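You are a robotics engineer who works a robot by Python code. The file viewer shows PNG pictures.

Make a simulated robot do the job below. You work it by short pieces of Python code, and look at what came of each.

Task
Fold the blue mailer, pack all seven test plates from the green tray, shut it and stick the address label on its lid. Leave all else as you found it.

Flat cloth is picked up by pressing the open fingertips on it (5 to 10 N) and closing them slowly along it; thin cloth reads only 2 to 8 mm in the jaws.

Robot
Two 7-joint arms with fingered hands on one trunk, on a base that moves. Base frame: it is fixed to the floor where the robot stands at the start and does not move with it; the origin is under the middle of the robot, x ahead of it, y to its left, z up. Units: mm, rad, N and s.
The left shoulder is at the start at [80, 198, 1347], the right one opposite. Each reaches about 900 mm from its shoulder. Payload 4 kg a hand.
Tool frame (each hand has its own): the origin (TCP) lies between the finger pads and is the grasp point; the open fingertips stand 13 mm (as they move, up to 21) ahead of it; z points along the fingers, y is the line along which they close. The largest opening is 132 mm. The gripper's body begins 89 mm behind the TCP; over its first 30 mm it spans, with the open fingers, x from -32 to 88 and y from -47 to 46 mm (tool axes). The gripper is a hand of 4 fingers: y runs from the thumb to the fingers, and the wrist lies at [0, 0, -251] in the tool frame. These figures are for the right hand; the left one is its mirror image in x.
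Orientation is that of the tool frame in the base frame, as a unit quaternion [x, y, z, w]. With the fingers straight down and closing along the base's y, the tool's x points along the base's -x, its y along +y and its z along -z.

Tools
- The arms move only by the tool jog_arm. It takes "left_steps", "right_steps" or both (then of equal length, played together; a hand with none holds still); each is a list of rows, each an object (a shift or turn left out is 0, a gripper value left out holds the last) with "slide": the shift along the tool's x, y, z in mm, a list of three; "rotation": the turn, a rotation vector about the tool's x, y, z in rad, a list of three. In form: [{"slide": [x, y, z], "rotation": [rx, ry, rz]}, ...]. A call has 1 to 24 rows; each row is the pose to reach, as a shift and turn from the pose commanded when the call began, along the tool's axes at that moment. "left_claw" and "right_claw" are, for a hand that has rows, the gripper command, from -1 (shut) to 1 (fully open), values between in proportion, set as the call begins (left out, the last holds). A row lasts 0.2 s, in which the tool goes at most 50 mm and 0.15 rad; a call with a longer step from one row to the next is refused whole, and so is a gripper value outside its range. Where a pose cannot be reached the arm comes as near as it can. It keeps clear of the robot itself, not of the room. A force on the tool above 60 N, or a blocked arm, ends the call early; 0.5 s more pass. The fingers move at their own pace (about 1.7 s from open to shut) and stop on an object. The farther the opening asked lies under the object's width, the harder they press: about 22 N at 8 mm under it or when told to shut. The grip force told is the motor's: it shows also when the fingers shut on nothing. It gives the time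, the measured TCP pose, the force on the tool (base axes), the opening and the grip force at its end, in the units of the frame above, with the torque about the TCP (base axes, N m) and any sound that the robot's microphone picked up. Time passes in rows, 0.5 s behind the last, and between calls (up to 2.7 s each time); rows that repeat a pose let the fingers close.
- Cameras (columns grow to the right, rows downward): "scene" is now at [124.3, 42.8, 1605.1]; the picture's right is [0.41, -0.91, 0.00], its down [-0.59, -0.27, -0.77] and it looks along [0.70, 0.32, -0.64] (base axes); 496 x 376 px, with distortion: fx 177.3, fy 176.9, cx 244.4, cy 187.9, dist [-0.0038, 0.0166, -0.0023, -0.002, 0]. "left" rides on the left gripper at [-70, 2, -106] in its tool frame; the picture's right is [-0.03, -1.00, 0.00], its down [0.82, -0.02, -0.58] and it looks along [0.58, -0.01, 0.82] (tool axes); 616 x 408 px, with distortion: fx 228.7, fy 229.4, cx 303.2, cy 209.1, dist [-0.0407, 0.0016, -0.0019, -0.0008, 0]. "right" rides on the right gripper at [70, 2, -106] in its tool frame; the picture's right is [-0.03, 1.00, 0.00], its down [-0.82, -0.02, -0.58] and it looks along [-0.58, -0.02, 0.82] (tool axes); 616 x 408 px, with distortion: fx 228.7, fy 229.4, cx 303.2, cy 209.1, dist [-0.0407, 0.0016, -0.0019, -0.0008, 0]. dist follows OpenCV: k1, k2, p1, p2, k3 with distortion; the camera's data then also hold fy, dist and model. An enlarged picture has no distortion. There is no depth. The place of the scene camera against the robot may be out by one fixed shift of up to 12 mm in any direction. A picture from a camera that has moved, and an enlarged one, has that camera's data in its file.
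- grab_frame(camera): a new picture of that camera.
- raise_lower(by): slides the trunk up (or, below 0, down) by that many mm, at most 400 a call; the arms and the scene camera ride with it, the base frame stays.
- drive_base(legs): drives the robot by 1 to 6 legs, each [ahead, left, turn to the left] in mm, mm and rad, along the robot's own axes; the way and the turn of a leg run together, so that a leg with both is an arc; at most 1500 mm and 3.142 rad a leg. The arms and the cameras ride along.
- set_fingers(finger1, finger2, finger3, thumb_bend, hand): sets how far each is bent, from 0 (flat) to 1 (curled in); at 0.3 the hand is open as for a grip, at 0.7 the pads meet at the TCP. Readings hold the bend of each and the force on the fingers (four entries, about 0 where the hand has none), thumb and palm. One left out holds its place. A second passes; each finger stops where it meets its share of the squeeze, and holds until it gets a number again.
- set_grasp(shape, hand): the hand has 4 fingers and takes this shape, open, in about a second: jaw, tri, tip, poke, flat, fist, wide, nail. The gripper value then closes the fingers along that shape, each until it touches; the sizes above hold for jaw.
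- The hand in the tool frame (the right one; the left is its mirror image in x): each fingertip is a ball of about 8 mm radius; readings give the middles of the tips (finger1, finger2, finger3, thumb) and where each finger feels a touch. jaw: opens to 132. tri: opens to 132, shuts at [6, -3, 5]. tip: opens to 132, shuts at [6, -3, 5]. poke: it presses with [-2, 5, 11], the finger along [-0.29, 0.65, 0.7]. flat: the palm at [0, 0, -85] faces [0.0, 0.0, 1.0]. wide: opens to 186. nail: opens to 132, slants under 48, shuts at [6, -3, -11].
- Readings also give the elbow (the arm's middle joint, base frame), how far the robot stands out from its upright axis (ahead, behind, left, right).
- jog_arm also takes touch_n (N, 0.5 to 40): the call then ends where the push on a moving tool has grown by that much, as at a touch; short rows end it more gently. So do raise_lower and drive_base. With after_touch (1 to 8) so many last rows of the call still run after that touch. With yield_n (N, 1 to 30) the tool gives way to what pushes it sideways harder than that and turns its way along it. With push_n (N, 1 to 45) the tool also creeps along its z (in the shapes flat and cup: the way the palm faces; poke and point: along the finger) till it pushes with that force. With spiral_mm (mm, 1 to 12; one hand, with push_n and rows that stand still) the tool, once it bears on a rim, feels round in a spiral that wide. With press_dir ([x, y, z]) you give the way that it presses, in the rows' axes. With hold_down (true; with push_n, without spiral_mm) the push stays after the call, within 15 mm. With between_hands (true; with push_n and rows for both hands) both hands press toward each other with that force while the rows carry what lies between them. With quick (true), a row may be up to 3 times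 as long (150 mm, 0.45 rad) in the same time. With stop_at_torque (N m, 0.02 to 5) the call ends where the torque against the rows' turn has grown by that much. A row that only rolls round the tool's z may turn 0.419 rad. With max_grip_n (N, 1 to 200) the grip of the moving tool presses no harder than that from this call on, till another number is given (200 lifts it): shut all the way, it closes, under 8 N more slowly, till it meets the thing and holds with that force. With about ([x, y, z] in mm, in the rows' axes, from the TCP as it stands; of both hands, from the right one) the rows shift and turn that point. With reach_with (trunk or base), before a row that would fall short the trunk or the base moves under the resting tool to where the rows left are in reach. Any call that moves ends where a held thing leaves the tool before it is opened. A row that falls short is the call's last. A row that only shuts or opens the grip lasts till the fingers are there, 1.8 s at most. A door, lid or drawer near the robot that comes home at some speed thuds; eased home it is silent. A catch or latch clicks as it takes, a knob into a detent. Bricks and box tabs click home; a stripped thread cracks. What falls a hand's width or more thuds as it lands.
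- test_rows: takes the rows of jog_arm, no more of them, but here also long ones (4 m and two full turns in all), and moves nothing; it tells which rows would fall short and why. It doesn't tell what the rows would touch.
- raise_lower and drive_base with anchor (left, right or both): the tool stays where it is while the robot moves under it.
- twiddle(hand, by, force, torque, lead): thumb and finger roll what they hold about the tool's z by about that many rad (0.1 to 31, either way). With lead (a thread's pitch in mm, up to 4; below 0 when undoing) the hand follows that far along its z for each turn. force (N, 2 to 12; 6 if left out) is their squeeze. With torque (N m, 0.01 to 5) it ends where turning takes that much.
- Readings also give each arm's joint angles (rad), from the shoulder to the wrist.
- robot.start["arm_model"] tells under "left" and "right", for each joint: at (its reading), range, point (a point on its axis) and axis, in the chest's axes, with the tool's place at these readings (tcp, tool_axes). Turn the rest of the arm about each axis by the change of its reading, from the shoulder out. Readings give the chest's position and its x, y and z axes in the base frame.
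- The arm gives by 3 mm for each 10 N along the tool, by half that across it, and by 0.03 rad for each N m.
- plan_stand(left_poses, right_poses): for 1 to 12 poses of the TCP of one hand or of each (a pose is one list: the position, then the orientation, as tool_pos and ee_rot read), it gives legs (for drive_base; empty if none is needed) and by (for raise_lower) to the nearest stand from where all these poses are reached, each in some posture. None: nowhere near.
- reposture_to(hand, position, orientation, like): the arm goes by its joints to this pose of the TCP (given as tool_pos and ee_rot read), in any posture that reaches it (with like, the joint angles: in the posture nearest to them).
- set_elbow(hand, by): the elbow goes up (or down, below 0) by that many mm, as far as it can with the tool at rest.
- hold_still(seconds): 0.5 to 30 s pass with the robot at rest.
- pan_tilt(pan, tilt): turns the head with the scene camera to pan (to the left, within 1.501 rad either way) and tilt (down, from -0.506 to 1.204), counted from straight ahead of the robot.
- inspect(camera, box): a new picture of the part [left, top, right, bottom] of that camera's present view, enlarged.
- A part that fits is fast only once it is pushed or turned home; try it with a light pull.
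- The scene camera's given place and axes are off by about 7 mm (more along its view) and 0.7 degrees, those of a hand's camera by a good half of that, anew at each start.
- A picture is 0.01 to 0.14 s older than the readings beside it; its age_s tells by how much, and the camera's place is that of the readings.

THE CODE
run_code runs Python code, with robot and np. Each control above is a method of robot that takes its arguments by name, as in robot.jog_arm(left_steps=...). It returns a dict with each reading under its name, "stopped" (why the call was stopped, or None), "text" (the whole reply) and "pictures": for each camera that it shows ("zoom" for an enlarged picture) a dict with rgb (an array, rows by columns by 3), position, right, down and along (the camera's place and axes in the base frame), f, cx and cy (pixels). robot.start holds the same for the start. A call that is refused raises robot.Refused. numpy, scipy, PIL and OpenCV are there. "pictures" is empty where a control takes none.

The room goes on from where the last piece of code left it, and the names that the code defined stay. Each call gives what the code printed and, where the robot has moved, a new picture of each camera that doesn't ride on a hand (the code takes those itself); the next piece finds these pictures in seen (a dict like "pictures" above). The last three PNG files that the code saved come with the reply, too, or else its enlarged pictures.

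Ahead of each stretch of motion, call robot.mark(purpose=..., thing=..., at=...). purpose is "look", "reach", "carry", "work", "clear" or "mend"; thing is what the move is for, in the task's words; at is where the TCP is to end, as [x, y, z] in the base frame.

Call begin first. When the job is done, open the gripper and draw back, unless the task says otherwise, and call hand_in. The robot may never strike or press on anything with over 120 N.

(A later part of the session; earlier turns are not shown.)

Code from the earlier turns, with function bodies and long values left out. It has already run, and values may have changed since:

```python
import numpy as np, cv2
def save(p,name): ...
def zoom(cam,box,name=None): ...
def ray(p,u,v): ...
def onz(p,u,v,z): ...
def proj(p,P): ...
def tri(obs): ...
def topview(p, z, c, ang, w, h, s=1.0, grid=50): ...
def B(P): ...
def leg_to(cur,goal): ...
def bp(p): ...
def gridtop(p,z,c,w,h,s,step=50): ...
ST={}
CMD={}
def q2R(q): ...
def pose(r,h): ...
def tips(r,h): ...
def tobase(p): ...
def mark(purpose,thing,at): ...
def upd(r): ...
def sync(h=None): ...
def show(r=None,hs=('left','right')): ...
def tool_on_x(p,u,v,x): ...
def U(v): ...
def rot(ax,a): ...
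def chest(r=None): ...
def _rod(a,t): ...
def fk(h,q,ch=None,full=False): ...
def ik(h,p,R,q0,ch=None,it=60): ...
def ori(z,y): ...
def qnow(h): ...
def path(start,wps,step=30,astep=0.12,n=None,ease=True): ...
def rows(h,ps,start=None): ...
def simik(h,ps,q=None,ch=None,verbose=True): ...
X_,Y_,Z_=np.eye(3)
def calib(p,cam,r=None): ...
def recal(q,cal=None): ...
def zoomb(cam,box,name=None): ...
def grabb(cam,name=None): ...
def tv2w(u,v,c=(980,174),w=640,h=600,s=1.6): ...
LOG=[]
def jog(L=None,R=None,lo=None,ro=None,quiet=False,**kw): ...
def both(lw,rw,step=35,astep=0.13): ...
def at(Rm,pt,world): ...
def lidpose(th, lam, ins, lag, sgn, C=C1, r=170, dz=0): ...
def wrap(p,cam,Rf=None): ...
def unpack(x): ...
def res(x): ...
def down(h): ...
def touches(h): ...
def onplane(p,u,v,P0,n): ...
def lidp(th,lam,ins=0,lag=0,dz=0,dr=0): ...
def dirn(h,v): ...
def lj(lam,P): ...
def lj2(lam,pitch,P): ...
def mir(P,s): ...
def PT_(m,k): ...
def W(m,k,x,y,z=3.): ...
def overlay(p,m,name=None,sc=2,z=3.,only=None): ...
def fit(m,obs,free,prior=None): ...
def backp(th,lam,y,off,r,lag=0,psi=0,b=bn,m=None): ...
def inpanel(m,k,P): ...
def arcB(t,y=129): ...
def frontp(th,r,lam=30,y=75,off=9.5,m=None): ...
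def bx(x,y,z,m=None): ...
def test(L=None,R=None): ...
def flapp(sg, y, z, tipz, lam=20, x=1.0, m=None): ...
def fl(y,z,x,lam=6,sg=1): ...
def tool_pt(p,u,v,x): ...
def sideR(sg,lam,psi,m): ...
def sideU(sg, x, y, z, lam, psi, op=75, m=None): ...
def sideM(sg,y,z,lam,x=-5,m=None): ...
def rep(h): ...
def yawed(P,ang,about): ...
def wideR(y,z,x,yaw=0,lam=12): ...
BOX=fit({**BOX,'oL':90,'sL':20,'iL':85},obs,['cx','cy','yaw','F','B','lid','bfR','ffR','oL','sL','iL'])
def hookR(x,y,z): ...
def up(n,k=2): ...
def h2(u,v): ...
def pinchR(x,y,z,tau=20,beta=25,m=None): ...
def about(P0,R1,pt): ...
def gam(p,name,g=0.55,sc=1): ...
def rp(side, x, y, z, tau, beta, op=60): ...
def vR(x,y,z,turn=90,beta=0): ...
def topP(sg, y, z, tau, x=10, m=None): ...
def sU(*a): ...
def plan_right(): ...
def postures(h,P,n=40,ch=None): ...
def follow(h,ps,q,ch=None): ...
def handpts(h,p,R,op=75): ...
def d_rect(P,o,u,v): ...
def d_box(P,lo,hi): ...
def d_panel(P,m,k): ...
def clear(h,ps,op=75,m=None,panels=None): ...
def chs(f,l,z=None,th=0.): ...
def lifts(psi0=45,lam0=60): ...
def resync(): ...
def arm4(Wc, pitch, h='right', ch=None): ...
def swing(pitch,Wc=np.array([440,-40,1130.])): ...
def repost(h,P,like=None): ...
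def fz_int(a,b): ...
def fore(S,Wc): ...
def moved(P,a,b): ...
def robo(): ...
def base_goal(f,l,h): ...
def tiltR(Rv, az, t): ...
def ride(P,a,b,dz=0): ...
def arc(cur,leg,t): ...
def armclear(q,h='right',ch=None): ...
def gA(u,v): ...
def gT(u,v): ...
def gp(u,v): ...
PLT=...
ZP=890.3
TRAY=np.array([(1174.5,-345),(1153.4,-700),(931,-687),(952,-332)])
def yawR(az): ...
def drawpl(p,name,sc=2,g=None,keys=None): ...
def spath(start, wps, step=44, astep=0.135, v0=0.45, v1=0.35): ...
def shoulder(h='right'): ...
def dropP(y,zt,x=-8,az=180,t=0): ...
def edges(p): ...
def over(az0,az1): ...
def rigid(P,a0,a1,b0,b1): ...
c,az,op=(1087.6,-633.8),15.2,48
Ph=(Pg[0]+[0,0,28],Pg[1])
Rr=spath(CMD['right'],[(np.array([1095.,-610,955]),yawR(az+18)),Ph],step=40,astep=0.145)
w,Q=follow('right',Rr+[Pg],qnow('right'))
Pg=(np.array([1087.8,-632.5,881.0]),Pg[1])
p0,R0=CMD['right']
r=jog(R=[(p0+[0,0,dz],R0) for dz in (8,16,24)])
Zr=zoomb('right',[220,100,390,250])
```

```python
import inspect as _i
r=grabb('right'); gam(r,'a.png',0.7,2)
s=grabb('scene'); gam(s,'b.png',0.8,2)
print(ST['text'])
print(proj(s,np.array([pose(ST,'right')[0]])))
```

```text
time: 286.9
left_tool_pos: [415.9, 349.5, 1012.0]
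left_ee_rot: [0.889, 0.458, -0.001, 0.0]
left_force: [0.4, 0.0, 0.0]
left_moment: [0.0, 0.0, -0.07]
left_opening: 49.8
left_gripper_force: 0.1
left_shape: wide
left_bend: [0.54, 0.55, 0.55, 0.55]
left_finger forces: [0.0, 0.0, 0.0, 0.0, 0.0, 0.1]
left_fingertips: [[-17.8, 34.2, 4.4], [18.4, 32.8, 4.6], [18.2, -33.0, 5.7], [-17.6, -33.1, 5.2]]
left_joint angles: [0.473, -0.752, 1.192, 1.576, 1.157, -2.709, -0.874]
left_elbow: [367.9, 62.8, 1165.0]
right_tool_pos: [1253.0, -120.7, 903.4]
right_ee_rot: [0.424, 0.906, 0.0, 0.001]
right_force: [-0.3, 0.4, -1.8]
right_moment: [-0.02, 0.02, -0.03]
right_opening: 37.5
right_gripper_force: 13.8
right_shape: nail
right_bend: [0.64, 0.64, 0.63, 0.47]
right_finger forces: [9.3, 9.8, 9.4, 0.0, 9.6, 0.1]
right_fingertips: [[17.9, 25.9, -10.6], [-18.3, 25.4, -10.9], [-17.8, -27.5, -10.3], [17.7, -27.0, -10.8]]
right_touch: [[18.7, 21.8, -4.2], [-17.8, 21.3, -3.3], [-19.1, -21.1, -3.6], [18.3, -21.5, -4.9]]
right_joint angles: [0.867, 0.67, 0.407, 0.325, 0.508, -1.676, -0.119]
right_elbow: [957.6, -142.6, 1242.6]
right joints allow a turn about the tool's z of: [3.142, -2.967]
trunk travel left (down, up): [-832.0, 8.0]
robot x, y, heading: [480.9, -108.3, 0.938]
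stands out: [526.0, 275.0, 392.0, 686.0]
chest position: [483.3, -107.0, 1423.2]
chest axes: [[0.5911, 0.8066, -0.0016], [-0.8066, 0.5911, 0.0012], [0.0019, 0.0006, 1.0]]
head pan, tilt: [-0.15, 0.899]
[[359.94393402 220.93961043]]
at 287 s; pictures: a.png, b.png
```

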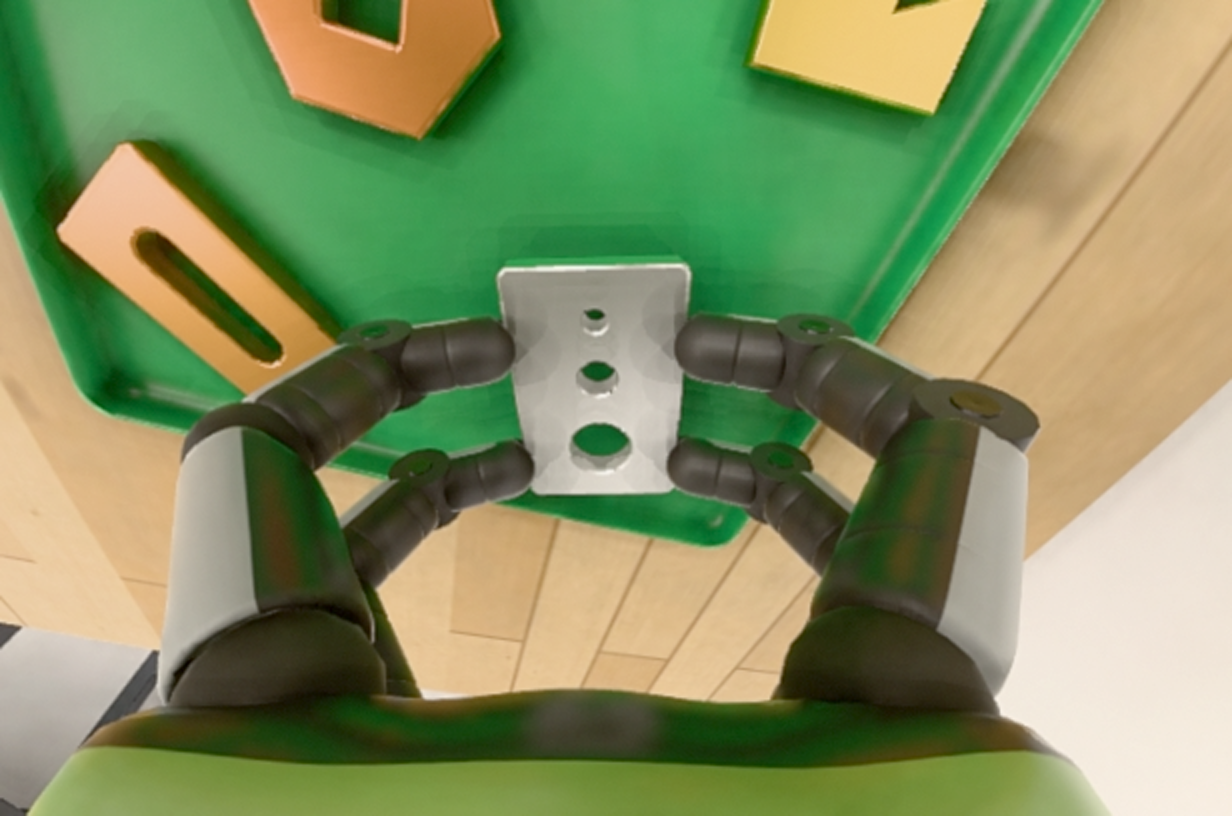

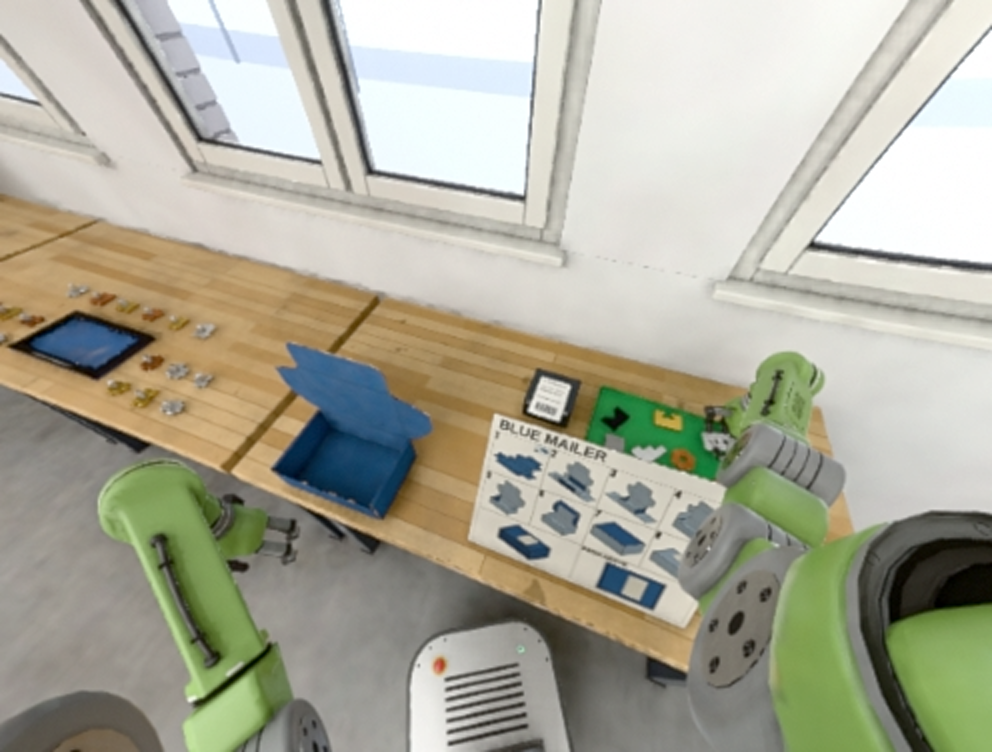

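```python
z1=zoomb('right',[230,110,370,260]); gam(z1,'a.png',0.6,1)
print(z1['rgb'].shape)
z2=zoomb('scene',[335,195,390,240]); gam(z2,'b.png',0.6,1)
print(z2['rgb'].shape)
print(PLT)
print(TRAY)
```

```text
(411, 616, 3)
(375, 496, 3)
{'U': array([[1144.27666298, -488.51073841],
       [1144.79750736, -511.21916413],
       [1126.8975555 , -504.90067094],
       [1128.25658216, -538.19458449],
       [1145.30920816, -529.85554502],
       [1146.61278641, -552.40559525],
       [1102.48181297, -554.16483897],
       [1099.01818703, -490.33516103]]), 'holes': array([[1099.28571429, -593.57142857],
       [1117.14285714, -662.14285714],
       [1076.42857143, -673.57142857],
       [1057.5       , -605.        ]]), 'V': array([[1123.57142857, -393.21428571],
       [1101.42857143, -431.07142857],
       [1044.28571429, -398.21428571],
       [1067.5       , -359.64285714],
       [1079.64285714, -367.5       ],
       [1084.28571429, -394.28571429],
       [1110.35714286, -386.42857143]]), 'D': array([[1030.35714286, -379.64285714],
       [1030.35714286, -423.92857143],
       [ 982.5       , -423.92857143],
       [ 966.42857143, -417.5       ],
       [ 960.35714286, -401.78571429],
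       [ 966.42857143, -386.07142857],
       [ 982.5       , -380.        ]]), 'step': array([[1003.21428571, -443.21428571],
       [1021.42857143, -457.5       ],
       [1013.57142857, -468.57142857],
       [1031.78571429, -483.57142857],
       [1023.57142857, -494.64285714],
       [1041.42857143, -510.        ],
       [1032.14285714, -522.5       ],
       [ 976.07142857, -477.5       ]]), 'hex': array([[1050.71428571, -562.14285714],
       [1035.71428571, -585.71428571],
       [1007.85714286, -584.28571429],
       [ 994.28571429, -558.57142857],
       [1009.28571429, -535.        ],
       [1037.5       , -536.42857143]]), 'slot': array([[1016.42857143, -649.64285714],
       [ 989.28571429, -677.5       ],
       [ 937.85714286, -628.21428571],
       [ 964.64285714, -600.35714286]])}
[[1174.5 -345. ]
 [1153.4 -700. ]
 [ 931.  -687. ]
 [ 952.  -332. ]]
at 287 s; pictures: a.png, b.png
```

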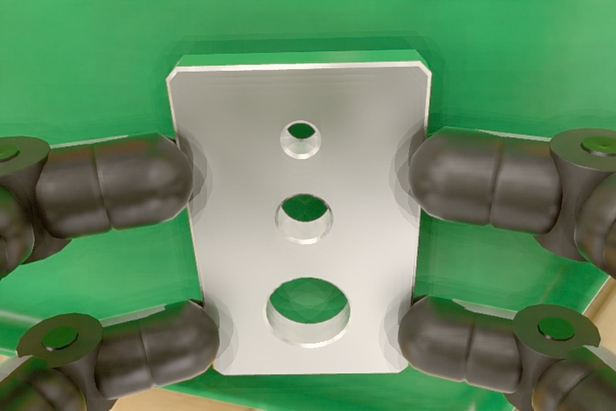

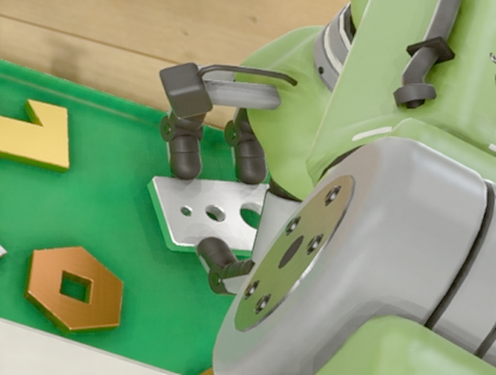

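```python
p,R=pose(ST,'right')
for a,b in [((300.5,140),(187,211)),((304,218.5),(214.5,213.5)),((165,67),(151,177)),((432,61),(170,245))]:
    o=tri([z1,z2],[a,b]) if tri.__code__.co_argcount==2 else None
    print(o)
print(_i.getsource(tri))
for zt in (-8,-6,-4,-2):
    Q=np.array([onz(z1,u,p[2]-zt) for u in [(164.5,67),(432,61),(409,373),(214,376)]])
    T=(Q-p)@R; print(zt,T[:,:2].round(1).tolist(),[round(float(np.linalg.norm(T[i]-T[(i+1)%4])),1) for i in range(4)])
```

```text
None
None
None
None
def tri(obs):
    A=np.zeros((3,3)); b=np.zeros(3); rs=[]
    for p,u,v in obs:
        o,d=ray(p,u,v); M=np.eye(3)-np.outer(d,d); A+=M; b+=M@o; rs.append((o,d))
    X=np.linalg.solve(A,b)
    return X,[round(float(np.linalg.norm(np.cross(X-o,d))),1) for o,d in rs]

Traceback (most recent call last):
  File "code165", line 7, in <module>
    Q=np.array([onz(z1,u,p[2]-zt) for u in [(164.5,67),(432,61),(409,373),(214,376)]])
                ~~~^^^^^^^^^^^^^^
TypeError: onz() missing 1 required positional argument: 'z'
at 287 s; pictures: none, as the robot has not moved
```

```python
for a,b in [((300.5,140),(187,211)),((304,218.5),(214.5,213.5)),((165,67),(170,245)),((432,61),(151,177))]:
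    X,e=tri([(z1,*a),(z2,*b)]); print(((X-p)@R).round(1),e)
for zt in (-8,-6,-4,-2):
    Q=np.array([onz(z1,*u,p[2]-zt) for u in [(164.5,67),(432,61),(409,373),(214,376)]])
    T=(Q-p)@R; print(zt,T[:,:2].round(1).tolist(),[round(float(np.linalg.norm(T[i]-T[(i+1)%4])),1) for i in range(4)])
```

```text
[21.3  1.4  0.3] [1.0, 1.0]
[5.3 1.4 0.1] [1.7, 1.7]
[ 36.  -21.4   1.2] [1.9, 1.9]
[33.1 25.7  5.5] [0.4, 0.4]
-8 [[36.9, -20.0], [36.8, 23.1], [-32.7, 23.7], [-32.6, -20.4]] [43.1, 69.5, 44.0, 69.5]
-6 [[36.3, -20.5], [36.2, 23.5], [-34.6, 24.0], [-34.6, -20.9]] [44.0, 70.9, 44.9, 70.9]
-4 [[35.7, -21.0], [35.6, 23.8], [-36.6, 24.4], [-36.6, -21.4]] [44.8, 72.2, 45.8, 72.3]
-2 [[35.1, -21.5], [35.0, 24.1], [-38.6, 24.7], [-38.5, -21.9]] [45.7, 73.6, 46.6, 73.6]
at 287 s; pictures: none, as the robot has not moved
```

```python
sync()
print(BOX)
def carry(az0,y,az1=180,zt=905,t=0,x=-3,lift=None):
    p0,R0=CMD['right']
    w=[(p0+np.array([-3,12,45.]),R0)] if lift is None else lift
    k=0.22
    pre=np.array([1040,min(-380,max(p0[1]+60,-380)),1118.])
    w+=[(np.array([1035,-385,1122.]),tiltR(yawR(az0+k*(az1-az0)),0,3))]+over(az0,az1)
    d=dropP(y,zt,x,az1,t)
    w+=[(d[0]+np.array([0,0,125.]),dropP(y,zt,x,az1,max(t,6))[1]),(d[0]+np.array([0,0,50.]),d[1]),d]
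    return w
for az1,y in ((180,-66),(90,-42)):
    w=carry(15.2,y,az1)
    ps=spath(CMD['right'],w,step=38,astep=0.12)
    e,Q=follow('right',ps,qnow('right'))
    print(az1,len(ps),round(e,1),[armclear(q) for q in Q])
    print(clear('right',ps,37))
    print(Q[-1].round(2), ps[-1][0].round())
```

```text
{'cx': 734.0, 'cy': 160.0, 'yaw': 0.0, 'dz': 0, 'pitch': 0, 'roll': 0, 'F': 89.0, 'B': 89.0, 'lid': -2.0, 'tuck': 0, 'wL': np.float64(1.7709760725769914), 'ffL': 90.0, 'bfL': 90.0, 'oL': 90.0, 'sL': 90.0, 'iL': 90.0, 'wR': np.float64(1.072164407466162), 'ffR': 90.0, 'bfR': 90.0, 'oR': 90.0, 'sR': 90.0, 'iR': 90.0}
180 34 0.3 [94, 100, 107, 114, 123, 132, 141, 151, 161, 171, 178, 186, 189, 192, 197, 201, 206, 212, 218, 223, 228, 235, 240, 241, 236, 228, 221, 213, 207, 200, 193, 187, 181, 179]
{'base': (9, 33, 0), 'bench': (12, 33, 0), 'F': (13, 33, 6), 'iR': (17, 33, 10), 'B': (19, 33, 2), 'sR': (19, 33, 10), 'lid': (20, 33, 2), 'ffR': (22, 33, 14), 'bfR': (22, 33, 10), 'oR': (23, 33, 10), 'tuck': (26, 27, 2), 'wR': (28, 32, 10), 'card': (36, 20, 8)}
[-0.75  0.67  0.16  0.69  0.58 -1.85 -1.3 ] [731.  94. 905.]
90 33 0.2 [94, 100, 107, 115, 124, 133, 143, 154, 164, 174, 184, 187, 189, 192, 197, 202, 208, 216, 224, 231, 239, 245, 244, 238, 233, 227, 222, 219, 212, 207, 203, 200, 199]
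{'iR': (7, 32, 2), 'base': (9, 32, 0), 'sR': (9, 32, 2), 'bench': (12, 32, 0), 'ffR': (13, 32, 10), 'bfR': (13, 32, 2), 'oR': (14, 32, 2), 'F': (28, 32, 16), 'lid': (31, 32, 18), 'card': (33, 18, 8), 'tuck': (34, 32, 22), 'B': (51, 32, 18), 'wR': (53, 24, 4)}
[-0.76  0.86  0.1   0.43  0.5  -1.66  0.2 ] [731. 118. 905.]
at 287 s; pictures: none, as the robot has not moved
```

```python
w=carry(15.2,-66,180,zt=903)
mark('carry','three-hole test plate',w[-1][0])
p0,R0=CMD['right']
ps=spath(CMD['right'],[(p0+np.array([-2,10,22.]),R0),(p0+np.array([-8,55,45.]),yawR(22))],step=25,astep=0.1,v0=0.4,v1=0.4)
print(len(ps))
jog(R=ps)
z3=zoomb('right',[230,110,370,260]); gam(z3,'a.png',0.6,1)
print(ST['right_touch'],ST['right_opening'],ST['right_finger forces'])
```

```text
5
t 288.2 stopped: None
right p [1079.7 -579.   950. ] z [-0. -0. -1.] y [ 0.93  0.37 -0.  ] F [-0.3 -0.1 -0.8] open 36.9 grip 14.3 ff [10.3, 9.6, 9.5, 0.0, 10.7, 0.0]
  | right_touch: [[19.0, 22.1, -4.4], [-18.5, 21.9, -3.6], [-19.0, -22.6, -3.6], [18.3, -22.2, -4.3]] | right joints allow a turn about the tool's z of: [3.142, -2.967]
[[19.0, 22.1, -4.4], [-18.5, 21.9, -3.6], [-19.0, -22.6, -3.6], [18.3, -22.2, -4.3]] 36.9 [10.3, 9.6, 9.5, 0.0, 10.7, 0.0]
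at 288 s; pictures: scene, a.png
```

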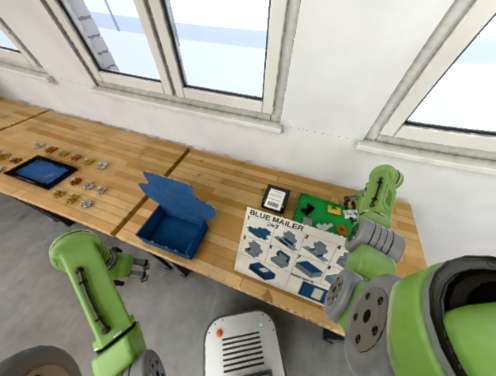

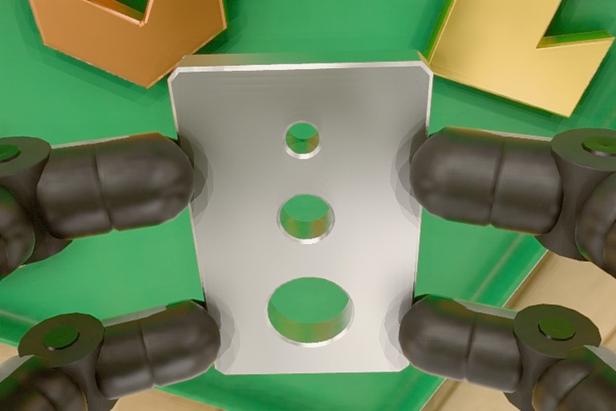

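```python
def edges(z):
    im=z['rgb'].astype(float); sat=im.max(2)-im.min(2); g=im.mean(2)
    out={}
    def cross(v,lo,hi):
        seg=v[lo:hi]; d=np.abs(np.diff(seg)); i=np.argmax(d); a=max(i-2,0); b=min(i+3,len(d)); return lo+0.5+(d[a:b]*np.arange(a,b)).sum()/d[a:b].sum()
    b=im[:,:,2]
    out['L100']=np.mean([cross(b[y],150,185) for y in range(95,120)])
    out['R100']=np.mean([cross(b[y],420,445) for y in range(95,120)])
    out['L270']=np.mean([cross(b[y],185,215) for y in range(255,285)])
    out['R270']=np.mean([cross(b[y],405,430) for y in range(255,285)])
    out['T']=np.mean([cross(b[:,x],55,75) for x in range(270,330)])
    out['B']=np.mean([cross(b[:,x],362,385) for x in range(270,330)])
    return {k:round(v,2) for k,v in out.items()}
print(edges(z1)); print(edges(z3))
z4=zoomb('right',[230,110,370,260]); print(edges(z4))
print(z1['f'],z1['cx'],z1['cy'],z3['f'],z3['cx'],z3['cy'])
```

```text
{'L100': np.float64(170.44), 'R100': np.float64(428.24), 'L270': np.float64(197.07), 'R270': np.float64(414.98), 'T': np.float64(64.49), 'B': np.float64(373.55)}
{'L100': np.float64(171.97), 'R100': np.float64(429.47), 'L270': np.float64(198.57), 'R270': np.float64(415.82), 'T': np.float64(65.57), 'B': np.float64(372.88)}
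{'L100': np.float64(172.09), 'R100': np.float64(429.47), 'L270': np.float64(198.59), 'R270': np.float64(415.82), 'T': np.float64(65.57), 'B': np.float64(372.88)}
622.8 316.5 271.2 622.8 316.5 271.2
at 288 s; pictures: 582_zoom.png
```

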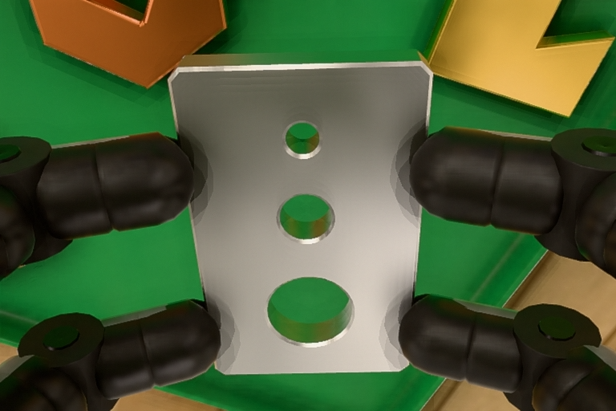

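```python
w=carry(15.2,-66,180,zt=900,lift=[])
ps=spath(CMD['right'],w,step=40,astep=0.125,v0=0.4,v1=0.3)
e,Q=follow('right',ps,qnow('right')); print(len(ps),e,min(armclear(q) for q in Q),clear('right',ps,37))
jog(R=ps)
r=grabb('right'); gam(r,'a.png',0.7,2)
print(ST['right_touch'],ST['right_opening'])
rep('right')
```

```text
31 0.13021685152390466 93 {'base': (4, 30, 0), 'bench': (7, 30, 0), 'F': (13, 29, 6), 'iR': (17, 30, 10), 'sR': (18, 29, 10), 'B': (19, 29, 2), 'lid': (19, 29, 2), 'ffR': (22, 29, 14), 'bfR': (22, 30, 10), 'oR': (23, 30, 10), 'tuck': (26, 24, 2), 'wR': (28, 29, 10), 'card': (35, 17, 8)}
t 290.4 stopped: stopped in row 9 (left hand): the arm was blocked (arm near the robot's body); the commanded pose is now the measured one
right p [1036.9 -398.5 1115.5] z [ 0.05 -0.   -1.  ] y [0.64 0.77 0.03] F [ 0.2 -0.3 -1.3] open 36.9 grip 14.0 ff [10.2, 9.7, 9.5, 0.1, 10.4, 0.0]
  | right_touch: [[19.2, 21.9, -4.9], [-18.0, 22.0, -3.8], [-19.1, -22.2, -4.2], [18.2, -22.8, -4.0]] | right joints allow a turn about the tool's z of: [2.793, -3.491] | stops so far: 1 | stopped in row 9 (left hand): the arm was blocked (arm near the robot's body); the commanded pose is now the measured one
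[[19.2, 21.9, -4.9], [-18.0, 22.0, -3.8], [-19.1, -22.2, -4.2], [18.2, -22.8, -4.0]] 36.9
[[305.3, -527.2, 246.3], [332.6, -550.8, 248.2], [298.7, -590.3, 248.2], [271.4, -567.8, 244.8]] [[302.0, -529.4, 240.4], [330.6, -553.3, 241.0], [303.0, -587.8, 240.0], [274.1, -564.3, 238.2]]
at 290 s; pictures: scene, a.png
```

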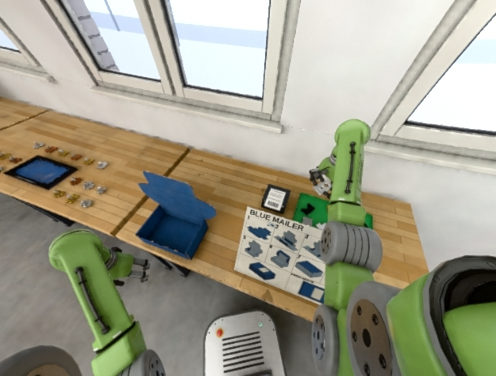

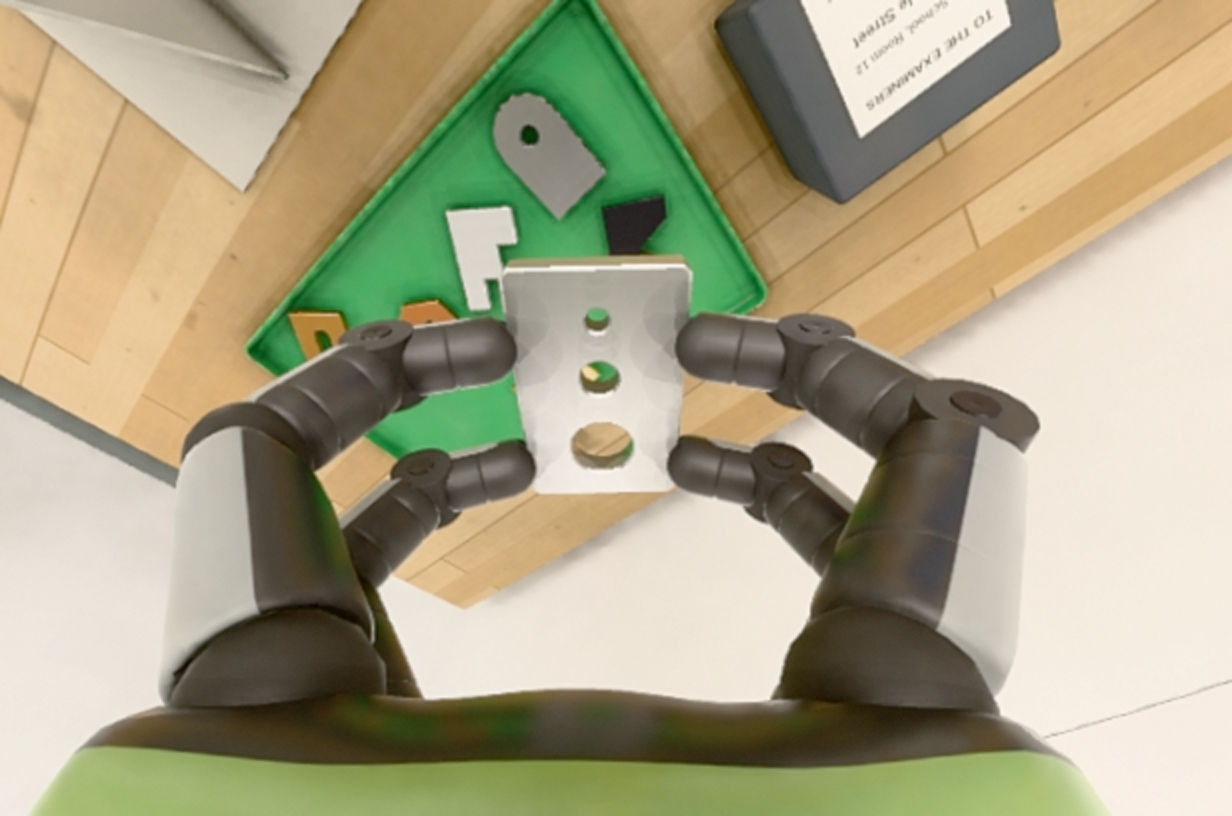

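```python
print(ST['text'])
print(pose(ST,'left'))
print(robot.start['arm_model']['left'])
z5=zoomb('right',[230,110,370,260],None); print(edges(z5))
for r_ in LOG[-4:]: print(r_['chest position'], r_['left_joint angles'], r_['left_elbow'], r_['left_tool_pos'], r_['left_force'])
```

```text
time: 290.4
left_tool_pos: [416.2, 349.5, 1012.0]
left_ee_rot: [0.889, 0.458, -0.001, 0.0]
left_force: [0.5, -0.5, -0.3]
left_moment: [0.01, 0.0, 0.02]
left_opening: 49.8
left_gripper_force: 0.0
left_shape: wide
left_bend: [0.54, 0.55, 0.55, 0.55]
left_finger forces: [0.0, 0.1, 0.0, 0.0, 0.0, 0.0]
left_fingertips: [[-17.8, 34.2, 4.4], [18.4, 32.8, 4.6], [18.2, -33.0, 5.7], [-17.6, -33.1, 5.2]]
left_joint angles: [0.473, -0.756, 1.197, 1.574, 1.159, -2.712, -0.871]
left_elbow: [367.9, 62.8, 1165.0]
right_tool_pos: [1108.5, 72.2, 1115.5]
right_ee_rot: [0.133, 0.991, 0.013, 0.024]
right_force: [0.3, -0.2, -1.3]
right_moment: [-0.02, 0.01, 0.0]
right_opening: 36.9
right_gripper_force: 14.0
right_shape: nail
right_bend: [0.63, 0.63, 0.64, 0.47]
right_finger forces: [10.2, 9.7, 9.5, 0.1, 10.4, 0.0]
right_fingertips: [[17.9, 25.9, -10.6], [-18.3, 25.4, -10.9], [-17.8, -26.6, -12.6], [17.7, -27.0, -10.8]]
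right_touch: [[19.2, 21.9, -4.9], [-18.0, 22.0, -3.8], [-19.1, -22.2, -4.2], [18.2, -22.8, -4.0]]
right_joint angles: [0.424, 0.0, 1.524, 0.452, 0.956, -2.48, 0.175]
right_elbow: [834.5, -76.5, 1283.4]
right joints allow a turn about the tool's z of: [2.793, -3.491]
trunk travel left (down, up): [-831.0, 9.0]
robot x, y, heading: [480.9, -108.3, 0.938]
stands out: [594.0, 275.0, 392.0, 450.0]
chest position: [484.9, -106.5, 1422.1]
chest axes: [[0.5912, 0.8065, -0.0019], [-0.8065, 0.5912, 0.0014], [0.0022, 0.0007, 1.0]]
head pan, tilt: [-0.15, 0.899]
stops so far: 1
stopped in row 9 (left hand): the arm was blocked (arm near the robot's body); the commanded pose is now the measured one
(array([ 524.29520606,  143.13359809, 1012.        ]), array([[ 8.68093380e-01,  4.96396910e-01, -1.99800177e-03],
       [ 4.96397747e-01, -8.68095196e-01, -8.74126528e-05],
       [-1.77784711e-03, -9.15921231e-04, -9.99998000e-01]]))
{'at': [0.55781, -0.60807, 1.62804, 0.95487, 1.06186, -2.59827, 2.07415], 'range': [[-1.8675, 1.8675], [-1.15192, 2.16421], [-0.45379, 1.65806], [0.03491, 2.56563], [-2.86234, 2.86234], [-2.86234, 2.86234], [-3.00197, 3.00197]], 'point': [[77.6, 196.2, 100.5], [77.8, 196.3, 0.4], [-3.4, 145.7, -137.6], [134.1, 231.5, -194.5], [222.3, 286.5, -189.0], [384.0, 387.4, -107.0], [384.2, 387.6, -177.0]], 'axis': [[-0.0017, -0.0009, 1.0], [0.5294, -0.8484, 0.0001], [0.5294, -0.8484, 0.0001], [0.5294, -0.8484, 0.0001], [-0.7794, -0.4863, -0.395], [-0.4199, -0.7593, 0.4972], [-0.0028, -0.0024, 1.0]], 'slides': [False, False, False, False, False, False, False], 'tcp': [384.7, 388.0, -358.4], 'tool_axes': [[-1.0, 0.0012, -0.0028], [0.0012, 1.0, 0.0024], [0.0028, 0.0024, -1.0]]}
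{'L100': np.float64(160.59), 'R100': np.float64(429.4), 'L270': np.float64(199.64), 'R270': np.float64(416.7), 'T': np.float64(65.8), 'B': np.float64(372.36)}
[482.4, -108.8, 1422.0] [0.473, -0.752, 1.192, 1.576, 1.155, -2.709, -0.873] [367.9, 62.8, 1165.0] [415.6, 349.5, 1011.9] [0.7, 0.4, 0.3]
[483.3, -107.0, 1423.2] [0.473, -0.752, 1.192, 1.576, 1.157, -2.709, -0.874] [367.9, 62.8, 1165.0] [415.9, 349.5, 1012.0] [0.4, 0.0, 0.0]
[483.2, -106.6, 1423.2] [0.473, -0.754, 1.192, 1.578, 1.157, -2.709, -0.873] [367.9, 62.8, 1165.0] [416.0, 349.6, 1012.0] [-0.8, 0.1, -0.1]
[484.9, -106.5, 1422.1] [0.473, -0.756, 1.197, 1.574, 1.159, -2.712, -0.871] [367.9, 62.8, 1165.0] [416.2, 349.5, 1012.0] [0.5, -0.5, -0.3]
at 290 s; pictures: 586_zoom.png
```

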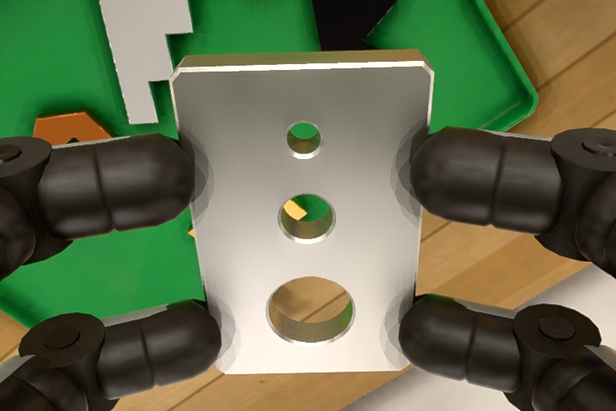

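```python
sync()
w=carry(15.2,-66,180,zt=900,lift=[])[1:]
ps=spath(CMD['right'],w,step=40,astep=0.125,v0=0.4,v1=0.3)
e,Q=follow('right',ps,qnow('right')); print(len(ps),e,min(armclear(q) for q in Q),clear('right',ps,37)); print(Q[::4].round(2))
pl=path(CMD['left'],[(np.array([520,235,1020.]),CMD['left'][1])],step=20)
e,Q=follow('left',pl,qnow('left')); print(len(pl),e,Q[-1].round(2))
test(L=pl,R=ps)
```

```text
24 0.17551695597067268 170 {'base': (4, 23, 0), 'bench': (7, 23, 0), 'F': (13, 23, 6), 'iR': (17, 23, 10), 'sR': (18, 22, 10), 'B': (19, 22, 2), 'lid': (19, 22, 2), 'ffR': (22, 22, 14), 'bfR': (22, 23, 10), 'oR': (23, 23, 10), 'tuck': (26, 17, 2), 'wR': (28, 22, 10), 'card': (35, 10, 8)}
[[ 0.39 -0.03  1.55  0.47  0.97 -2.49  0.17]
 [ 0.1  -0.21  1.66  0.73  1.13 -2.68  0.16]
 [-0.18 -0.32  1.66  0.95  1.19 -2.75  0.03]
 [-0.5  -0.36  1.59  1.08  1.2  -2.77 -0.14]
 [-0.7   0.09  1.05  1.04  1.08 -2.62 -0.53]
 [-0.75  0.53  0.38  0.87  0.75 -2.16 -1.13]]
6 0.1848774520359694 [ 0.63 -0.43  1.16  1.3   1.2  -2.75 -0.99]
every row is in reach
at 290 s; pictures: scene
```

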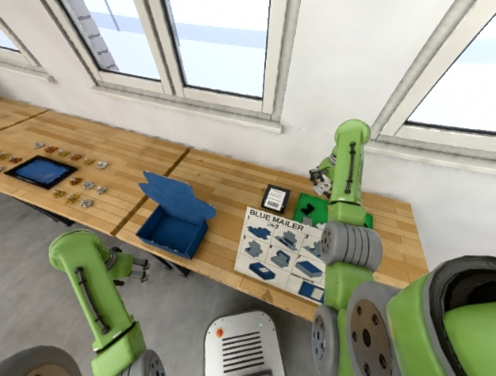

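```python
mark('carry','three-hole test plate',w[-1][0])
jog(L=pl,R=ps)
r=grabb('right'); gam(r,'a.png',0.6,2)
print(ST['right_touch'],ST['right_opening'])
rep('right')
```

```text
t 296.2 stopped: None
left p [ 519.6  237.3 1017.6] z [-0. -0. -1.] y [ 0.5  -0.87  0.  ] F [-0.3 -0.2 -0.8] open 49.8 grip 0.0 ff [0.0, 0.1, 0.0, 0.0, 0.0, 0.0]
right p [728.1  96.2 899.6] z [ 0. -0. -1.] y [-1.  0. -0.] F [-0.2  0.5 -1. ] open 36.4 grip 14.1 ff [9.3, 9.7, 8.3, 0.0, 10.3, 0.0]
  | right_touch: [[22.2, 23.0, -3.6], [-18.2, 22.4, -3.9], [-19.3, -21.7, -3.7], [19.2, -21.6, -4.6]] | left joints allow a turn about the tool's z of: [2.094, -4.189] | right joints allow a turn about the tool's z of: [4.363, -1.571] | stops so far: 1
[[22.2, 23.0, -3.6], [-18.2, 22.4, -3.9], [-19.3, -21.7, -3.7], [19.2, -21.6, -4.6]] 36.4
[[-31.9, -81.5, 30.4], [-31.3, -45.3, 30.6], [20.4, -46.5, 31.2], [21.0, -81.6, 30.7]] [[-29.0, -85.9, 23.4], [-28.3, -45.5, 23.6], [15.8, -44.6, 23.5], [15.6, -83.1, 24.5]]
at 296 s; pictures: scene, a.png
```

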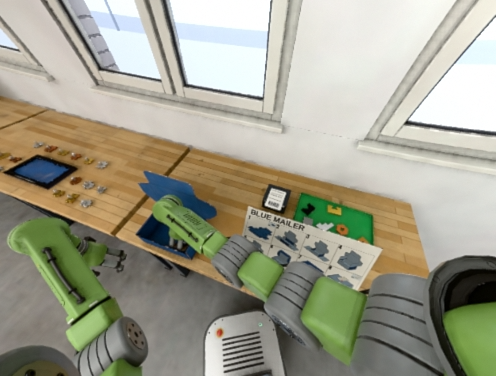

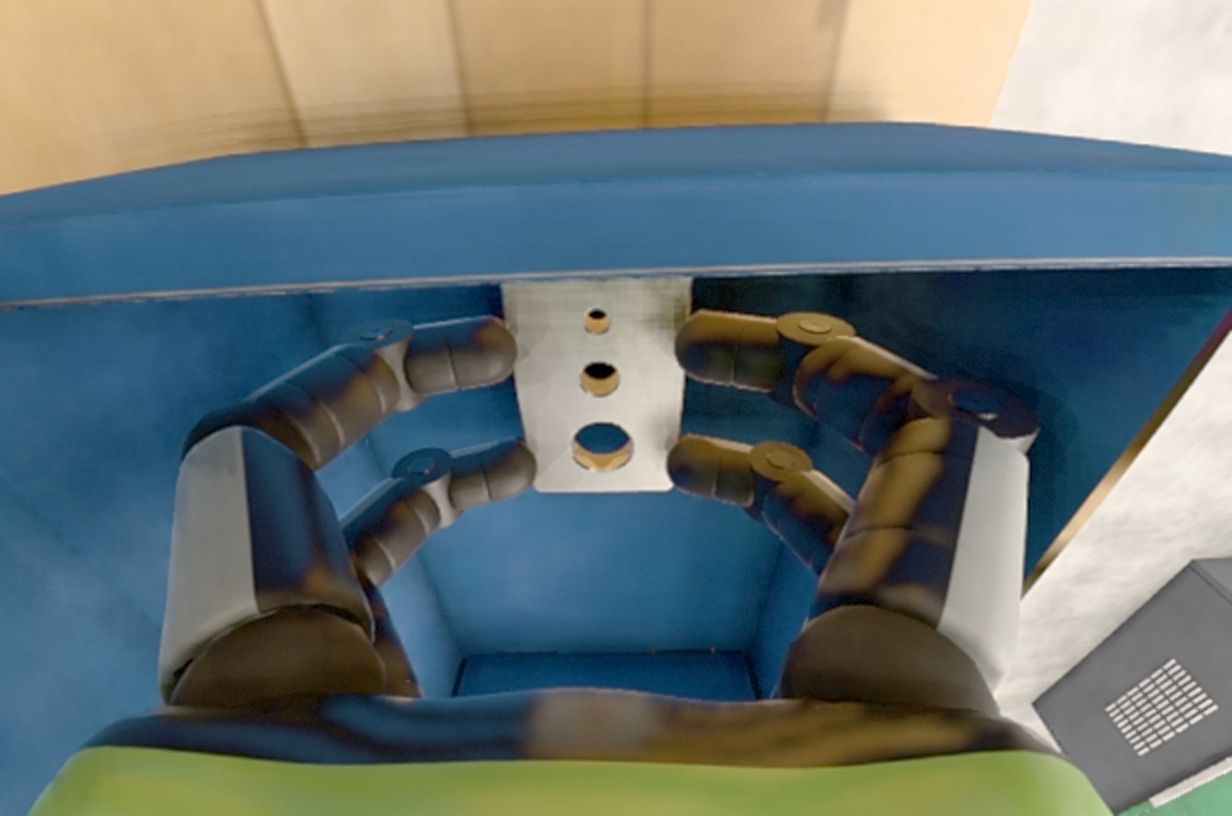

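```python
overlay(r,BOX,'a.png',only=['base','F','B','iR','iL','sR'])
p0,R0=CMD['right']; print(p0)
jog(R=path(CMD['right'],[(np.array([p0[0]+3,p0[1],880.]),R0)],step=5,ease=False),touch_n=2.0)
print(ST['right_touch'],ST['right_opening'])
```

```text
[728.06742938  96.20534432 899.6       ]
t 297.7 stopped: stopped in row 4 (right hand): the force on the tool changed by as much as was asked; the commanded pose now lies on the row's line, as far along as the tool got
right p [733.2  95.9 884.7] z [ 0. -0. -1.] y [-1.  0. -0.] F [ 0.5  1.  -0.5] open 36.3 grip 13.7 ff [9.0, 10.4, 9.0, 0.0, 10.5, 0.0]
  | right_touch: [[22.4, 21.2, -3.7], [-18.6, 21.9, -2.6], [-19.0, -21.1, -4.0], [19.0, -22.5, -4.1]] | right joints allow a turn about the tool's z of: [4.363, -1.571] | stops so far: 1 | stopped in row 4 (right hand): the force on the tool changed by as much as was asked; the commanded pose now lies on the row's line, as far along as the tool got
[[22.4, 21.2, -3.7], [-18.6, 21.9, -2.6], [-19.0, -21.1, -4.0], [19.0, -22.5, -4.1]] 36.3
at 298 s; pictures: scene, a.png
```

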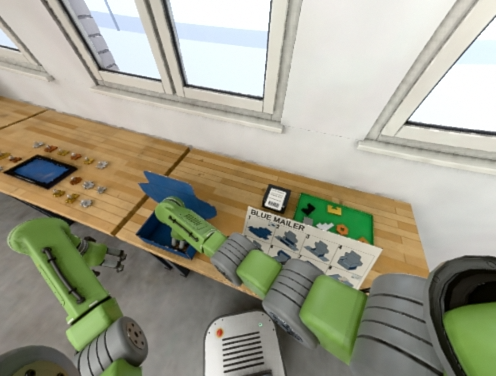

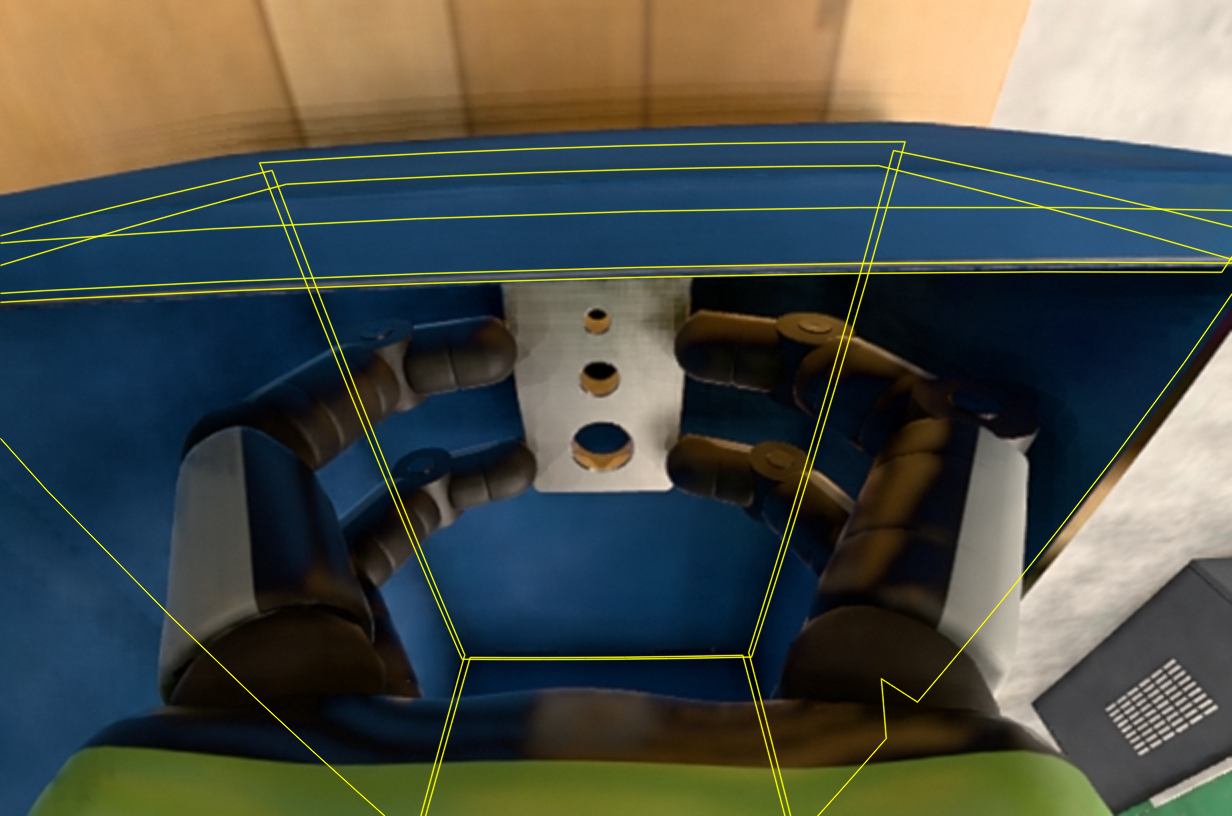

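```python
def back(az0,az1,goal,zg=945):
    p0,R0=CMD['right']; S=shoulder(); a=np.degrees(np.arctan2(p0[1]-S[1],p0[0]-S[0]))
    w=[(p0+np.array([0,0,55.]),R0),(p0+np.array([0,0,140.]),tiltR(yawR(az0),a,6))]
    w+=over(az1,az0)[::-1]
    w+=[(np.array([1035,-385,1122.]),tiltR(yawR(az1+0.22*(az0-az1)),0,3))]
    w+=[(np.array([goal[0],goal[1],zg],float),yawR(az1))]
    return w
w=back(180,183,(1112,-521))
ps=[CMD['right']]*2+spath(CMD['right'],w,step=46,astep=0.135,v0=0.35,v1=0.35)
e,Q=follow('right',ps,qnow('right')); print(len(ps),e,min(armclear(q) for q in Q),clear('right',ps,48)); print(Q[::4].round(2),Q[-1].round(2))
ok=test(R=ps)
if ok and e<2:
    mark('clear','three-hole test plate',ps[7][0])
    jog(R=ps[:8],ro=48,quiet=True)
    print(ST['stopped'],ST['right_opening'],ST['right_finger forces'])
    if not ST['stopped']:
        mark('reach','brass U test plate',ps[-1][0])
        jog(R=ps[8:],ro=68)
        r=grabb('right'); drawpl(r,'a.png'); print(ST['right_fingertips'])
```

```text
27 0.24969017675782146 61 {'bench': (-8, 0, 0), 'base': (-8, 0, 0), 'sR': (8, 0, 16), 'oR': (9, 1, 16), 'iR': (12, 0, 16), 'F': (15, 0, 6), 'B': (17, 1, 2), 'lid': (19, 3, 2), 'ffR': (24, 2, 14), 'bfR': (24, 2, 10), 'tuck': (27, 7, 2), 'wR': (28, 6, 10), 'card': (30, 13, 12)}
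[[-0.74  0.68  0.2   0.55  0.53 -1.73 -1.36]
 [-0.74  0.47  0.55  0.73  0.72 -2.1  -1.17]
 [-0.68 -0.03  1.22  1.02  1.09 -2.64 -0.87]
 [-0.35 -0.32  1.57  1.11  1.29 -2.86 -1.01]
 [ 0.07 -0.19  1.56  0.88  1.31 -2.86 -1.43]
 [ 0.42  0.11  1.19  0.81  1.28 -2.84 -1.82]
 [ 0.63  0.57  0.28  0.99  0.85 -2.31 -2.47]] [ 0.66  0.7   0.11  0.86  0.69 -2.05 -2.66]
every row is in reach
None 48.5 [0.0, 0.1, 0.0, 0.0, 0.0, 0.1]
t 306.2 stopped: None
right p [1112.3 -524.4  947.1] z [ 0.01 -0.01 -1.  ] y [-1.   -0.05 -0.01] F [-0.5 -0.3  0.4] open 67.7 grip 0.1 ff [0.0, 0.1, 0.0, 0.0, 0.1, 0.1]
  | right joints allow a turn about the tool's z of: [5.76, -0.349] | stops so far: 1
[[17.8, 42.7, 3.5], [-18.3, 41.7, 2.9], [-17.8, -42.4, 3.4], [18.1, -42.1, 3.1]]
at 306 s; pictures: scene, a.png
```

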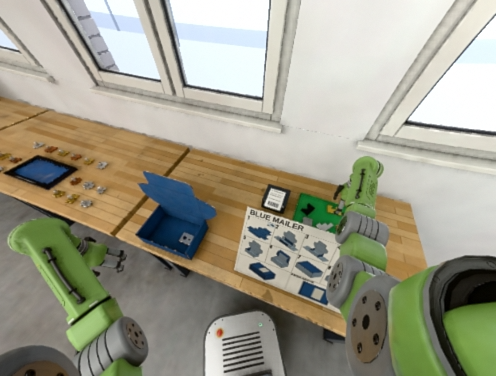

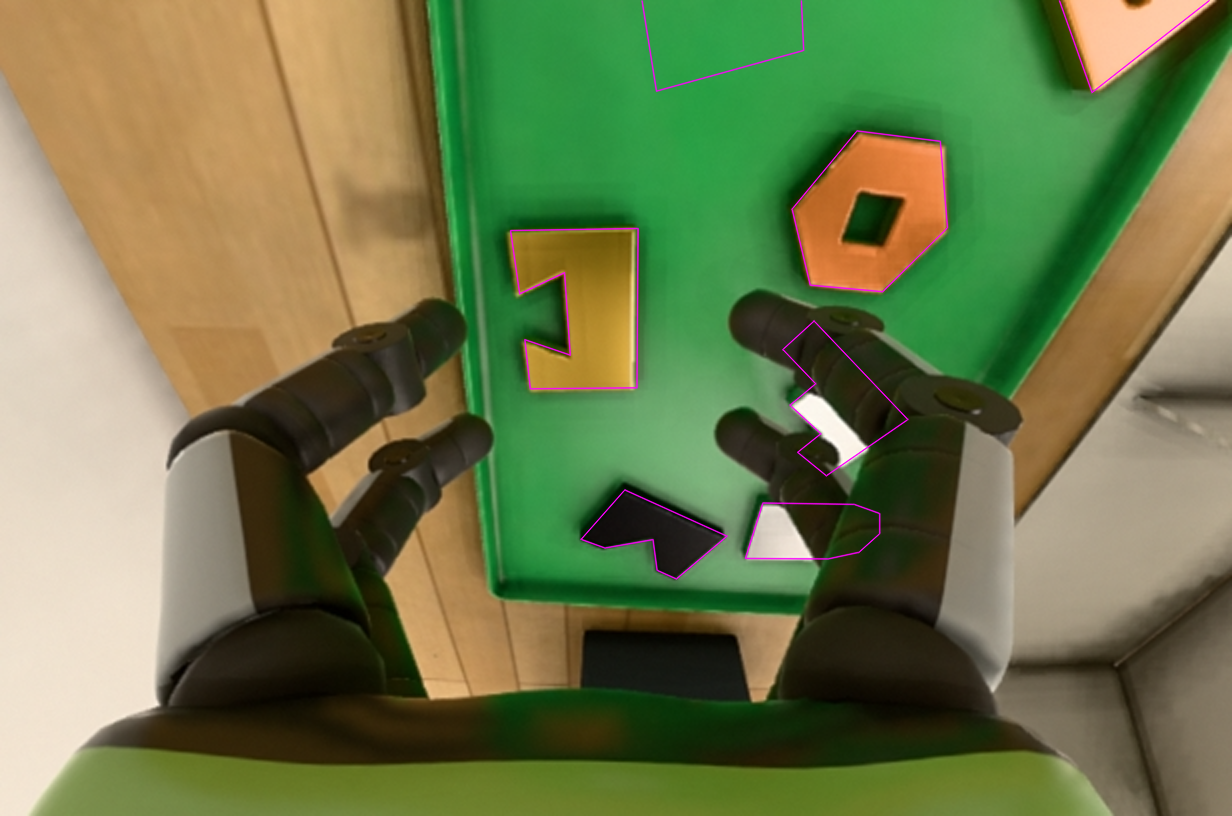

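```python
zz=zoomb('right',[205,100,335,210]); gam(zz,'a.png',0.7,2)
print(zz['rgb'].shape)
gridtop(zz,ZP,(1140,-522),100,90,8,10) if False else None
```

```text
(411, 616, 3)
at 306 s; pictures: a.png
```

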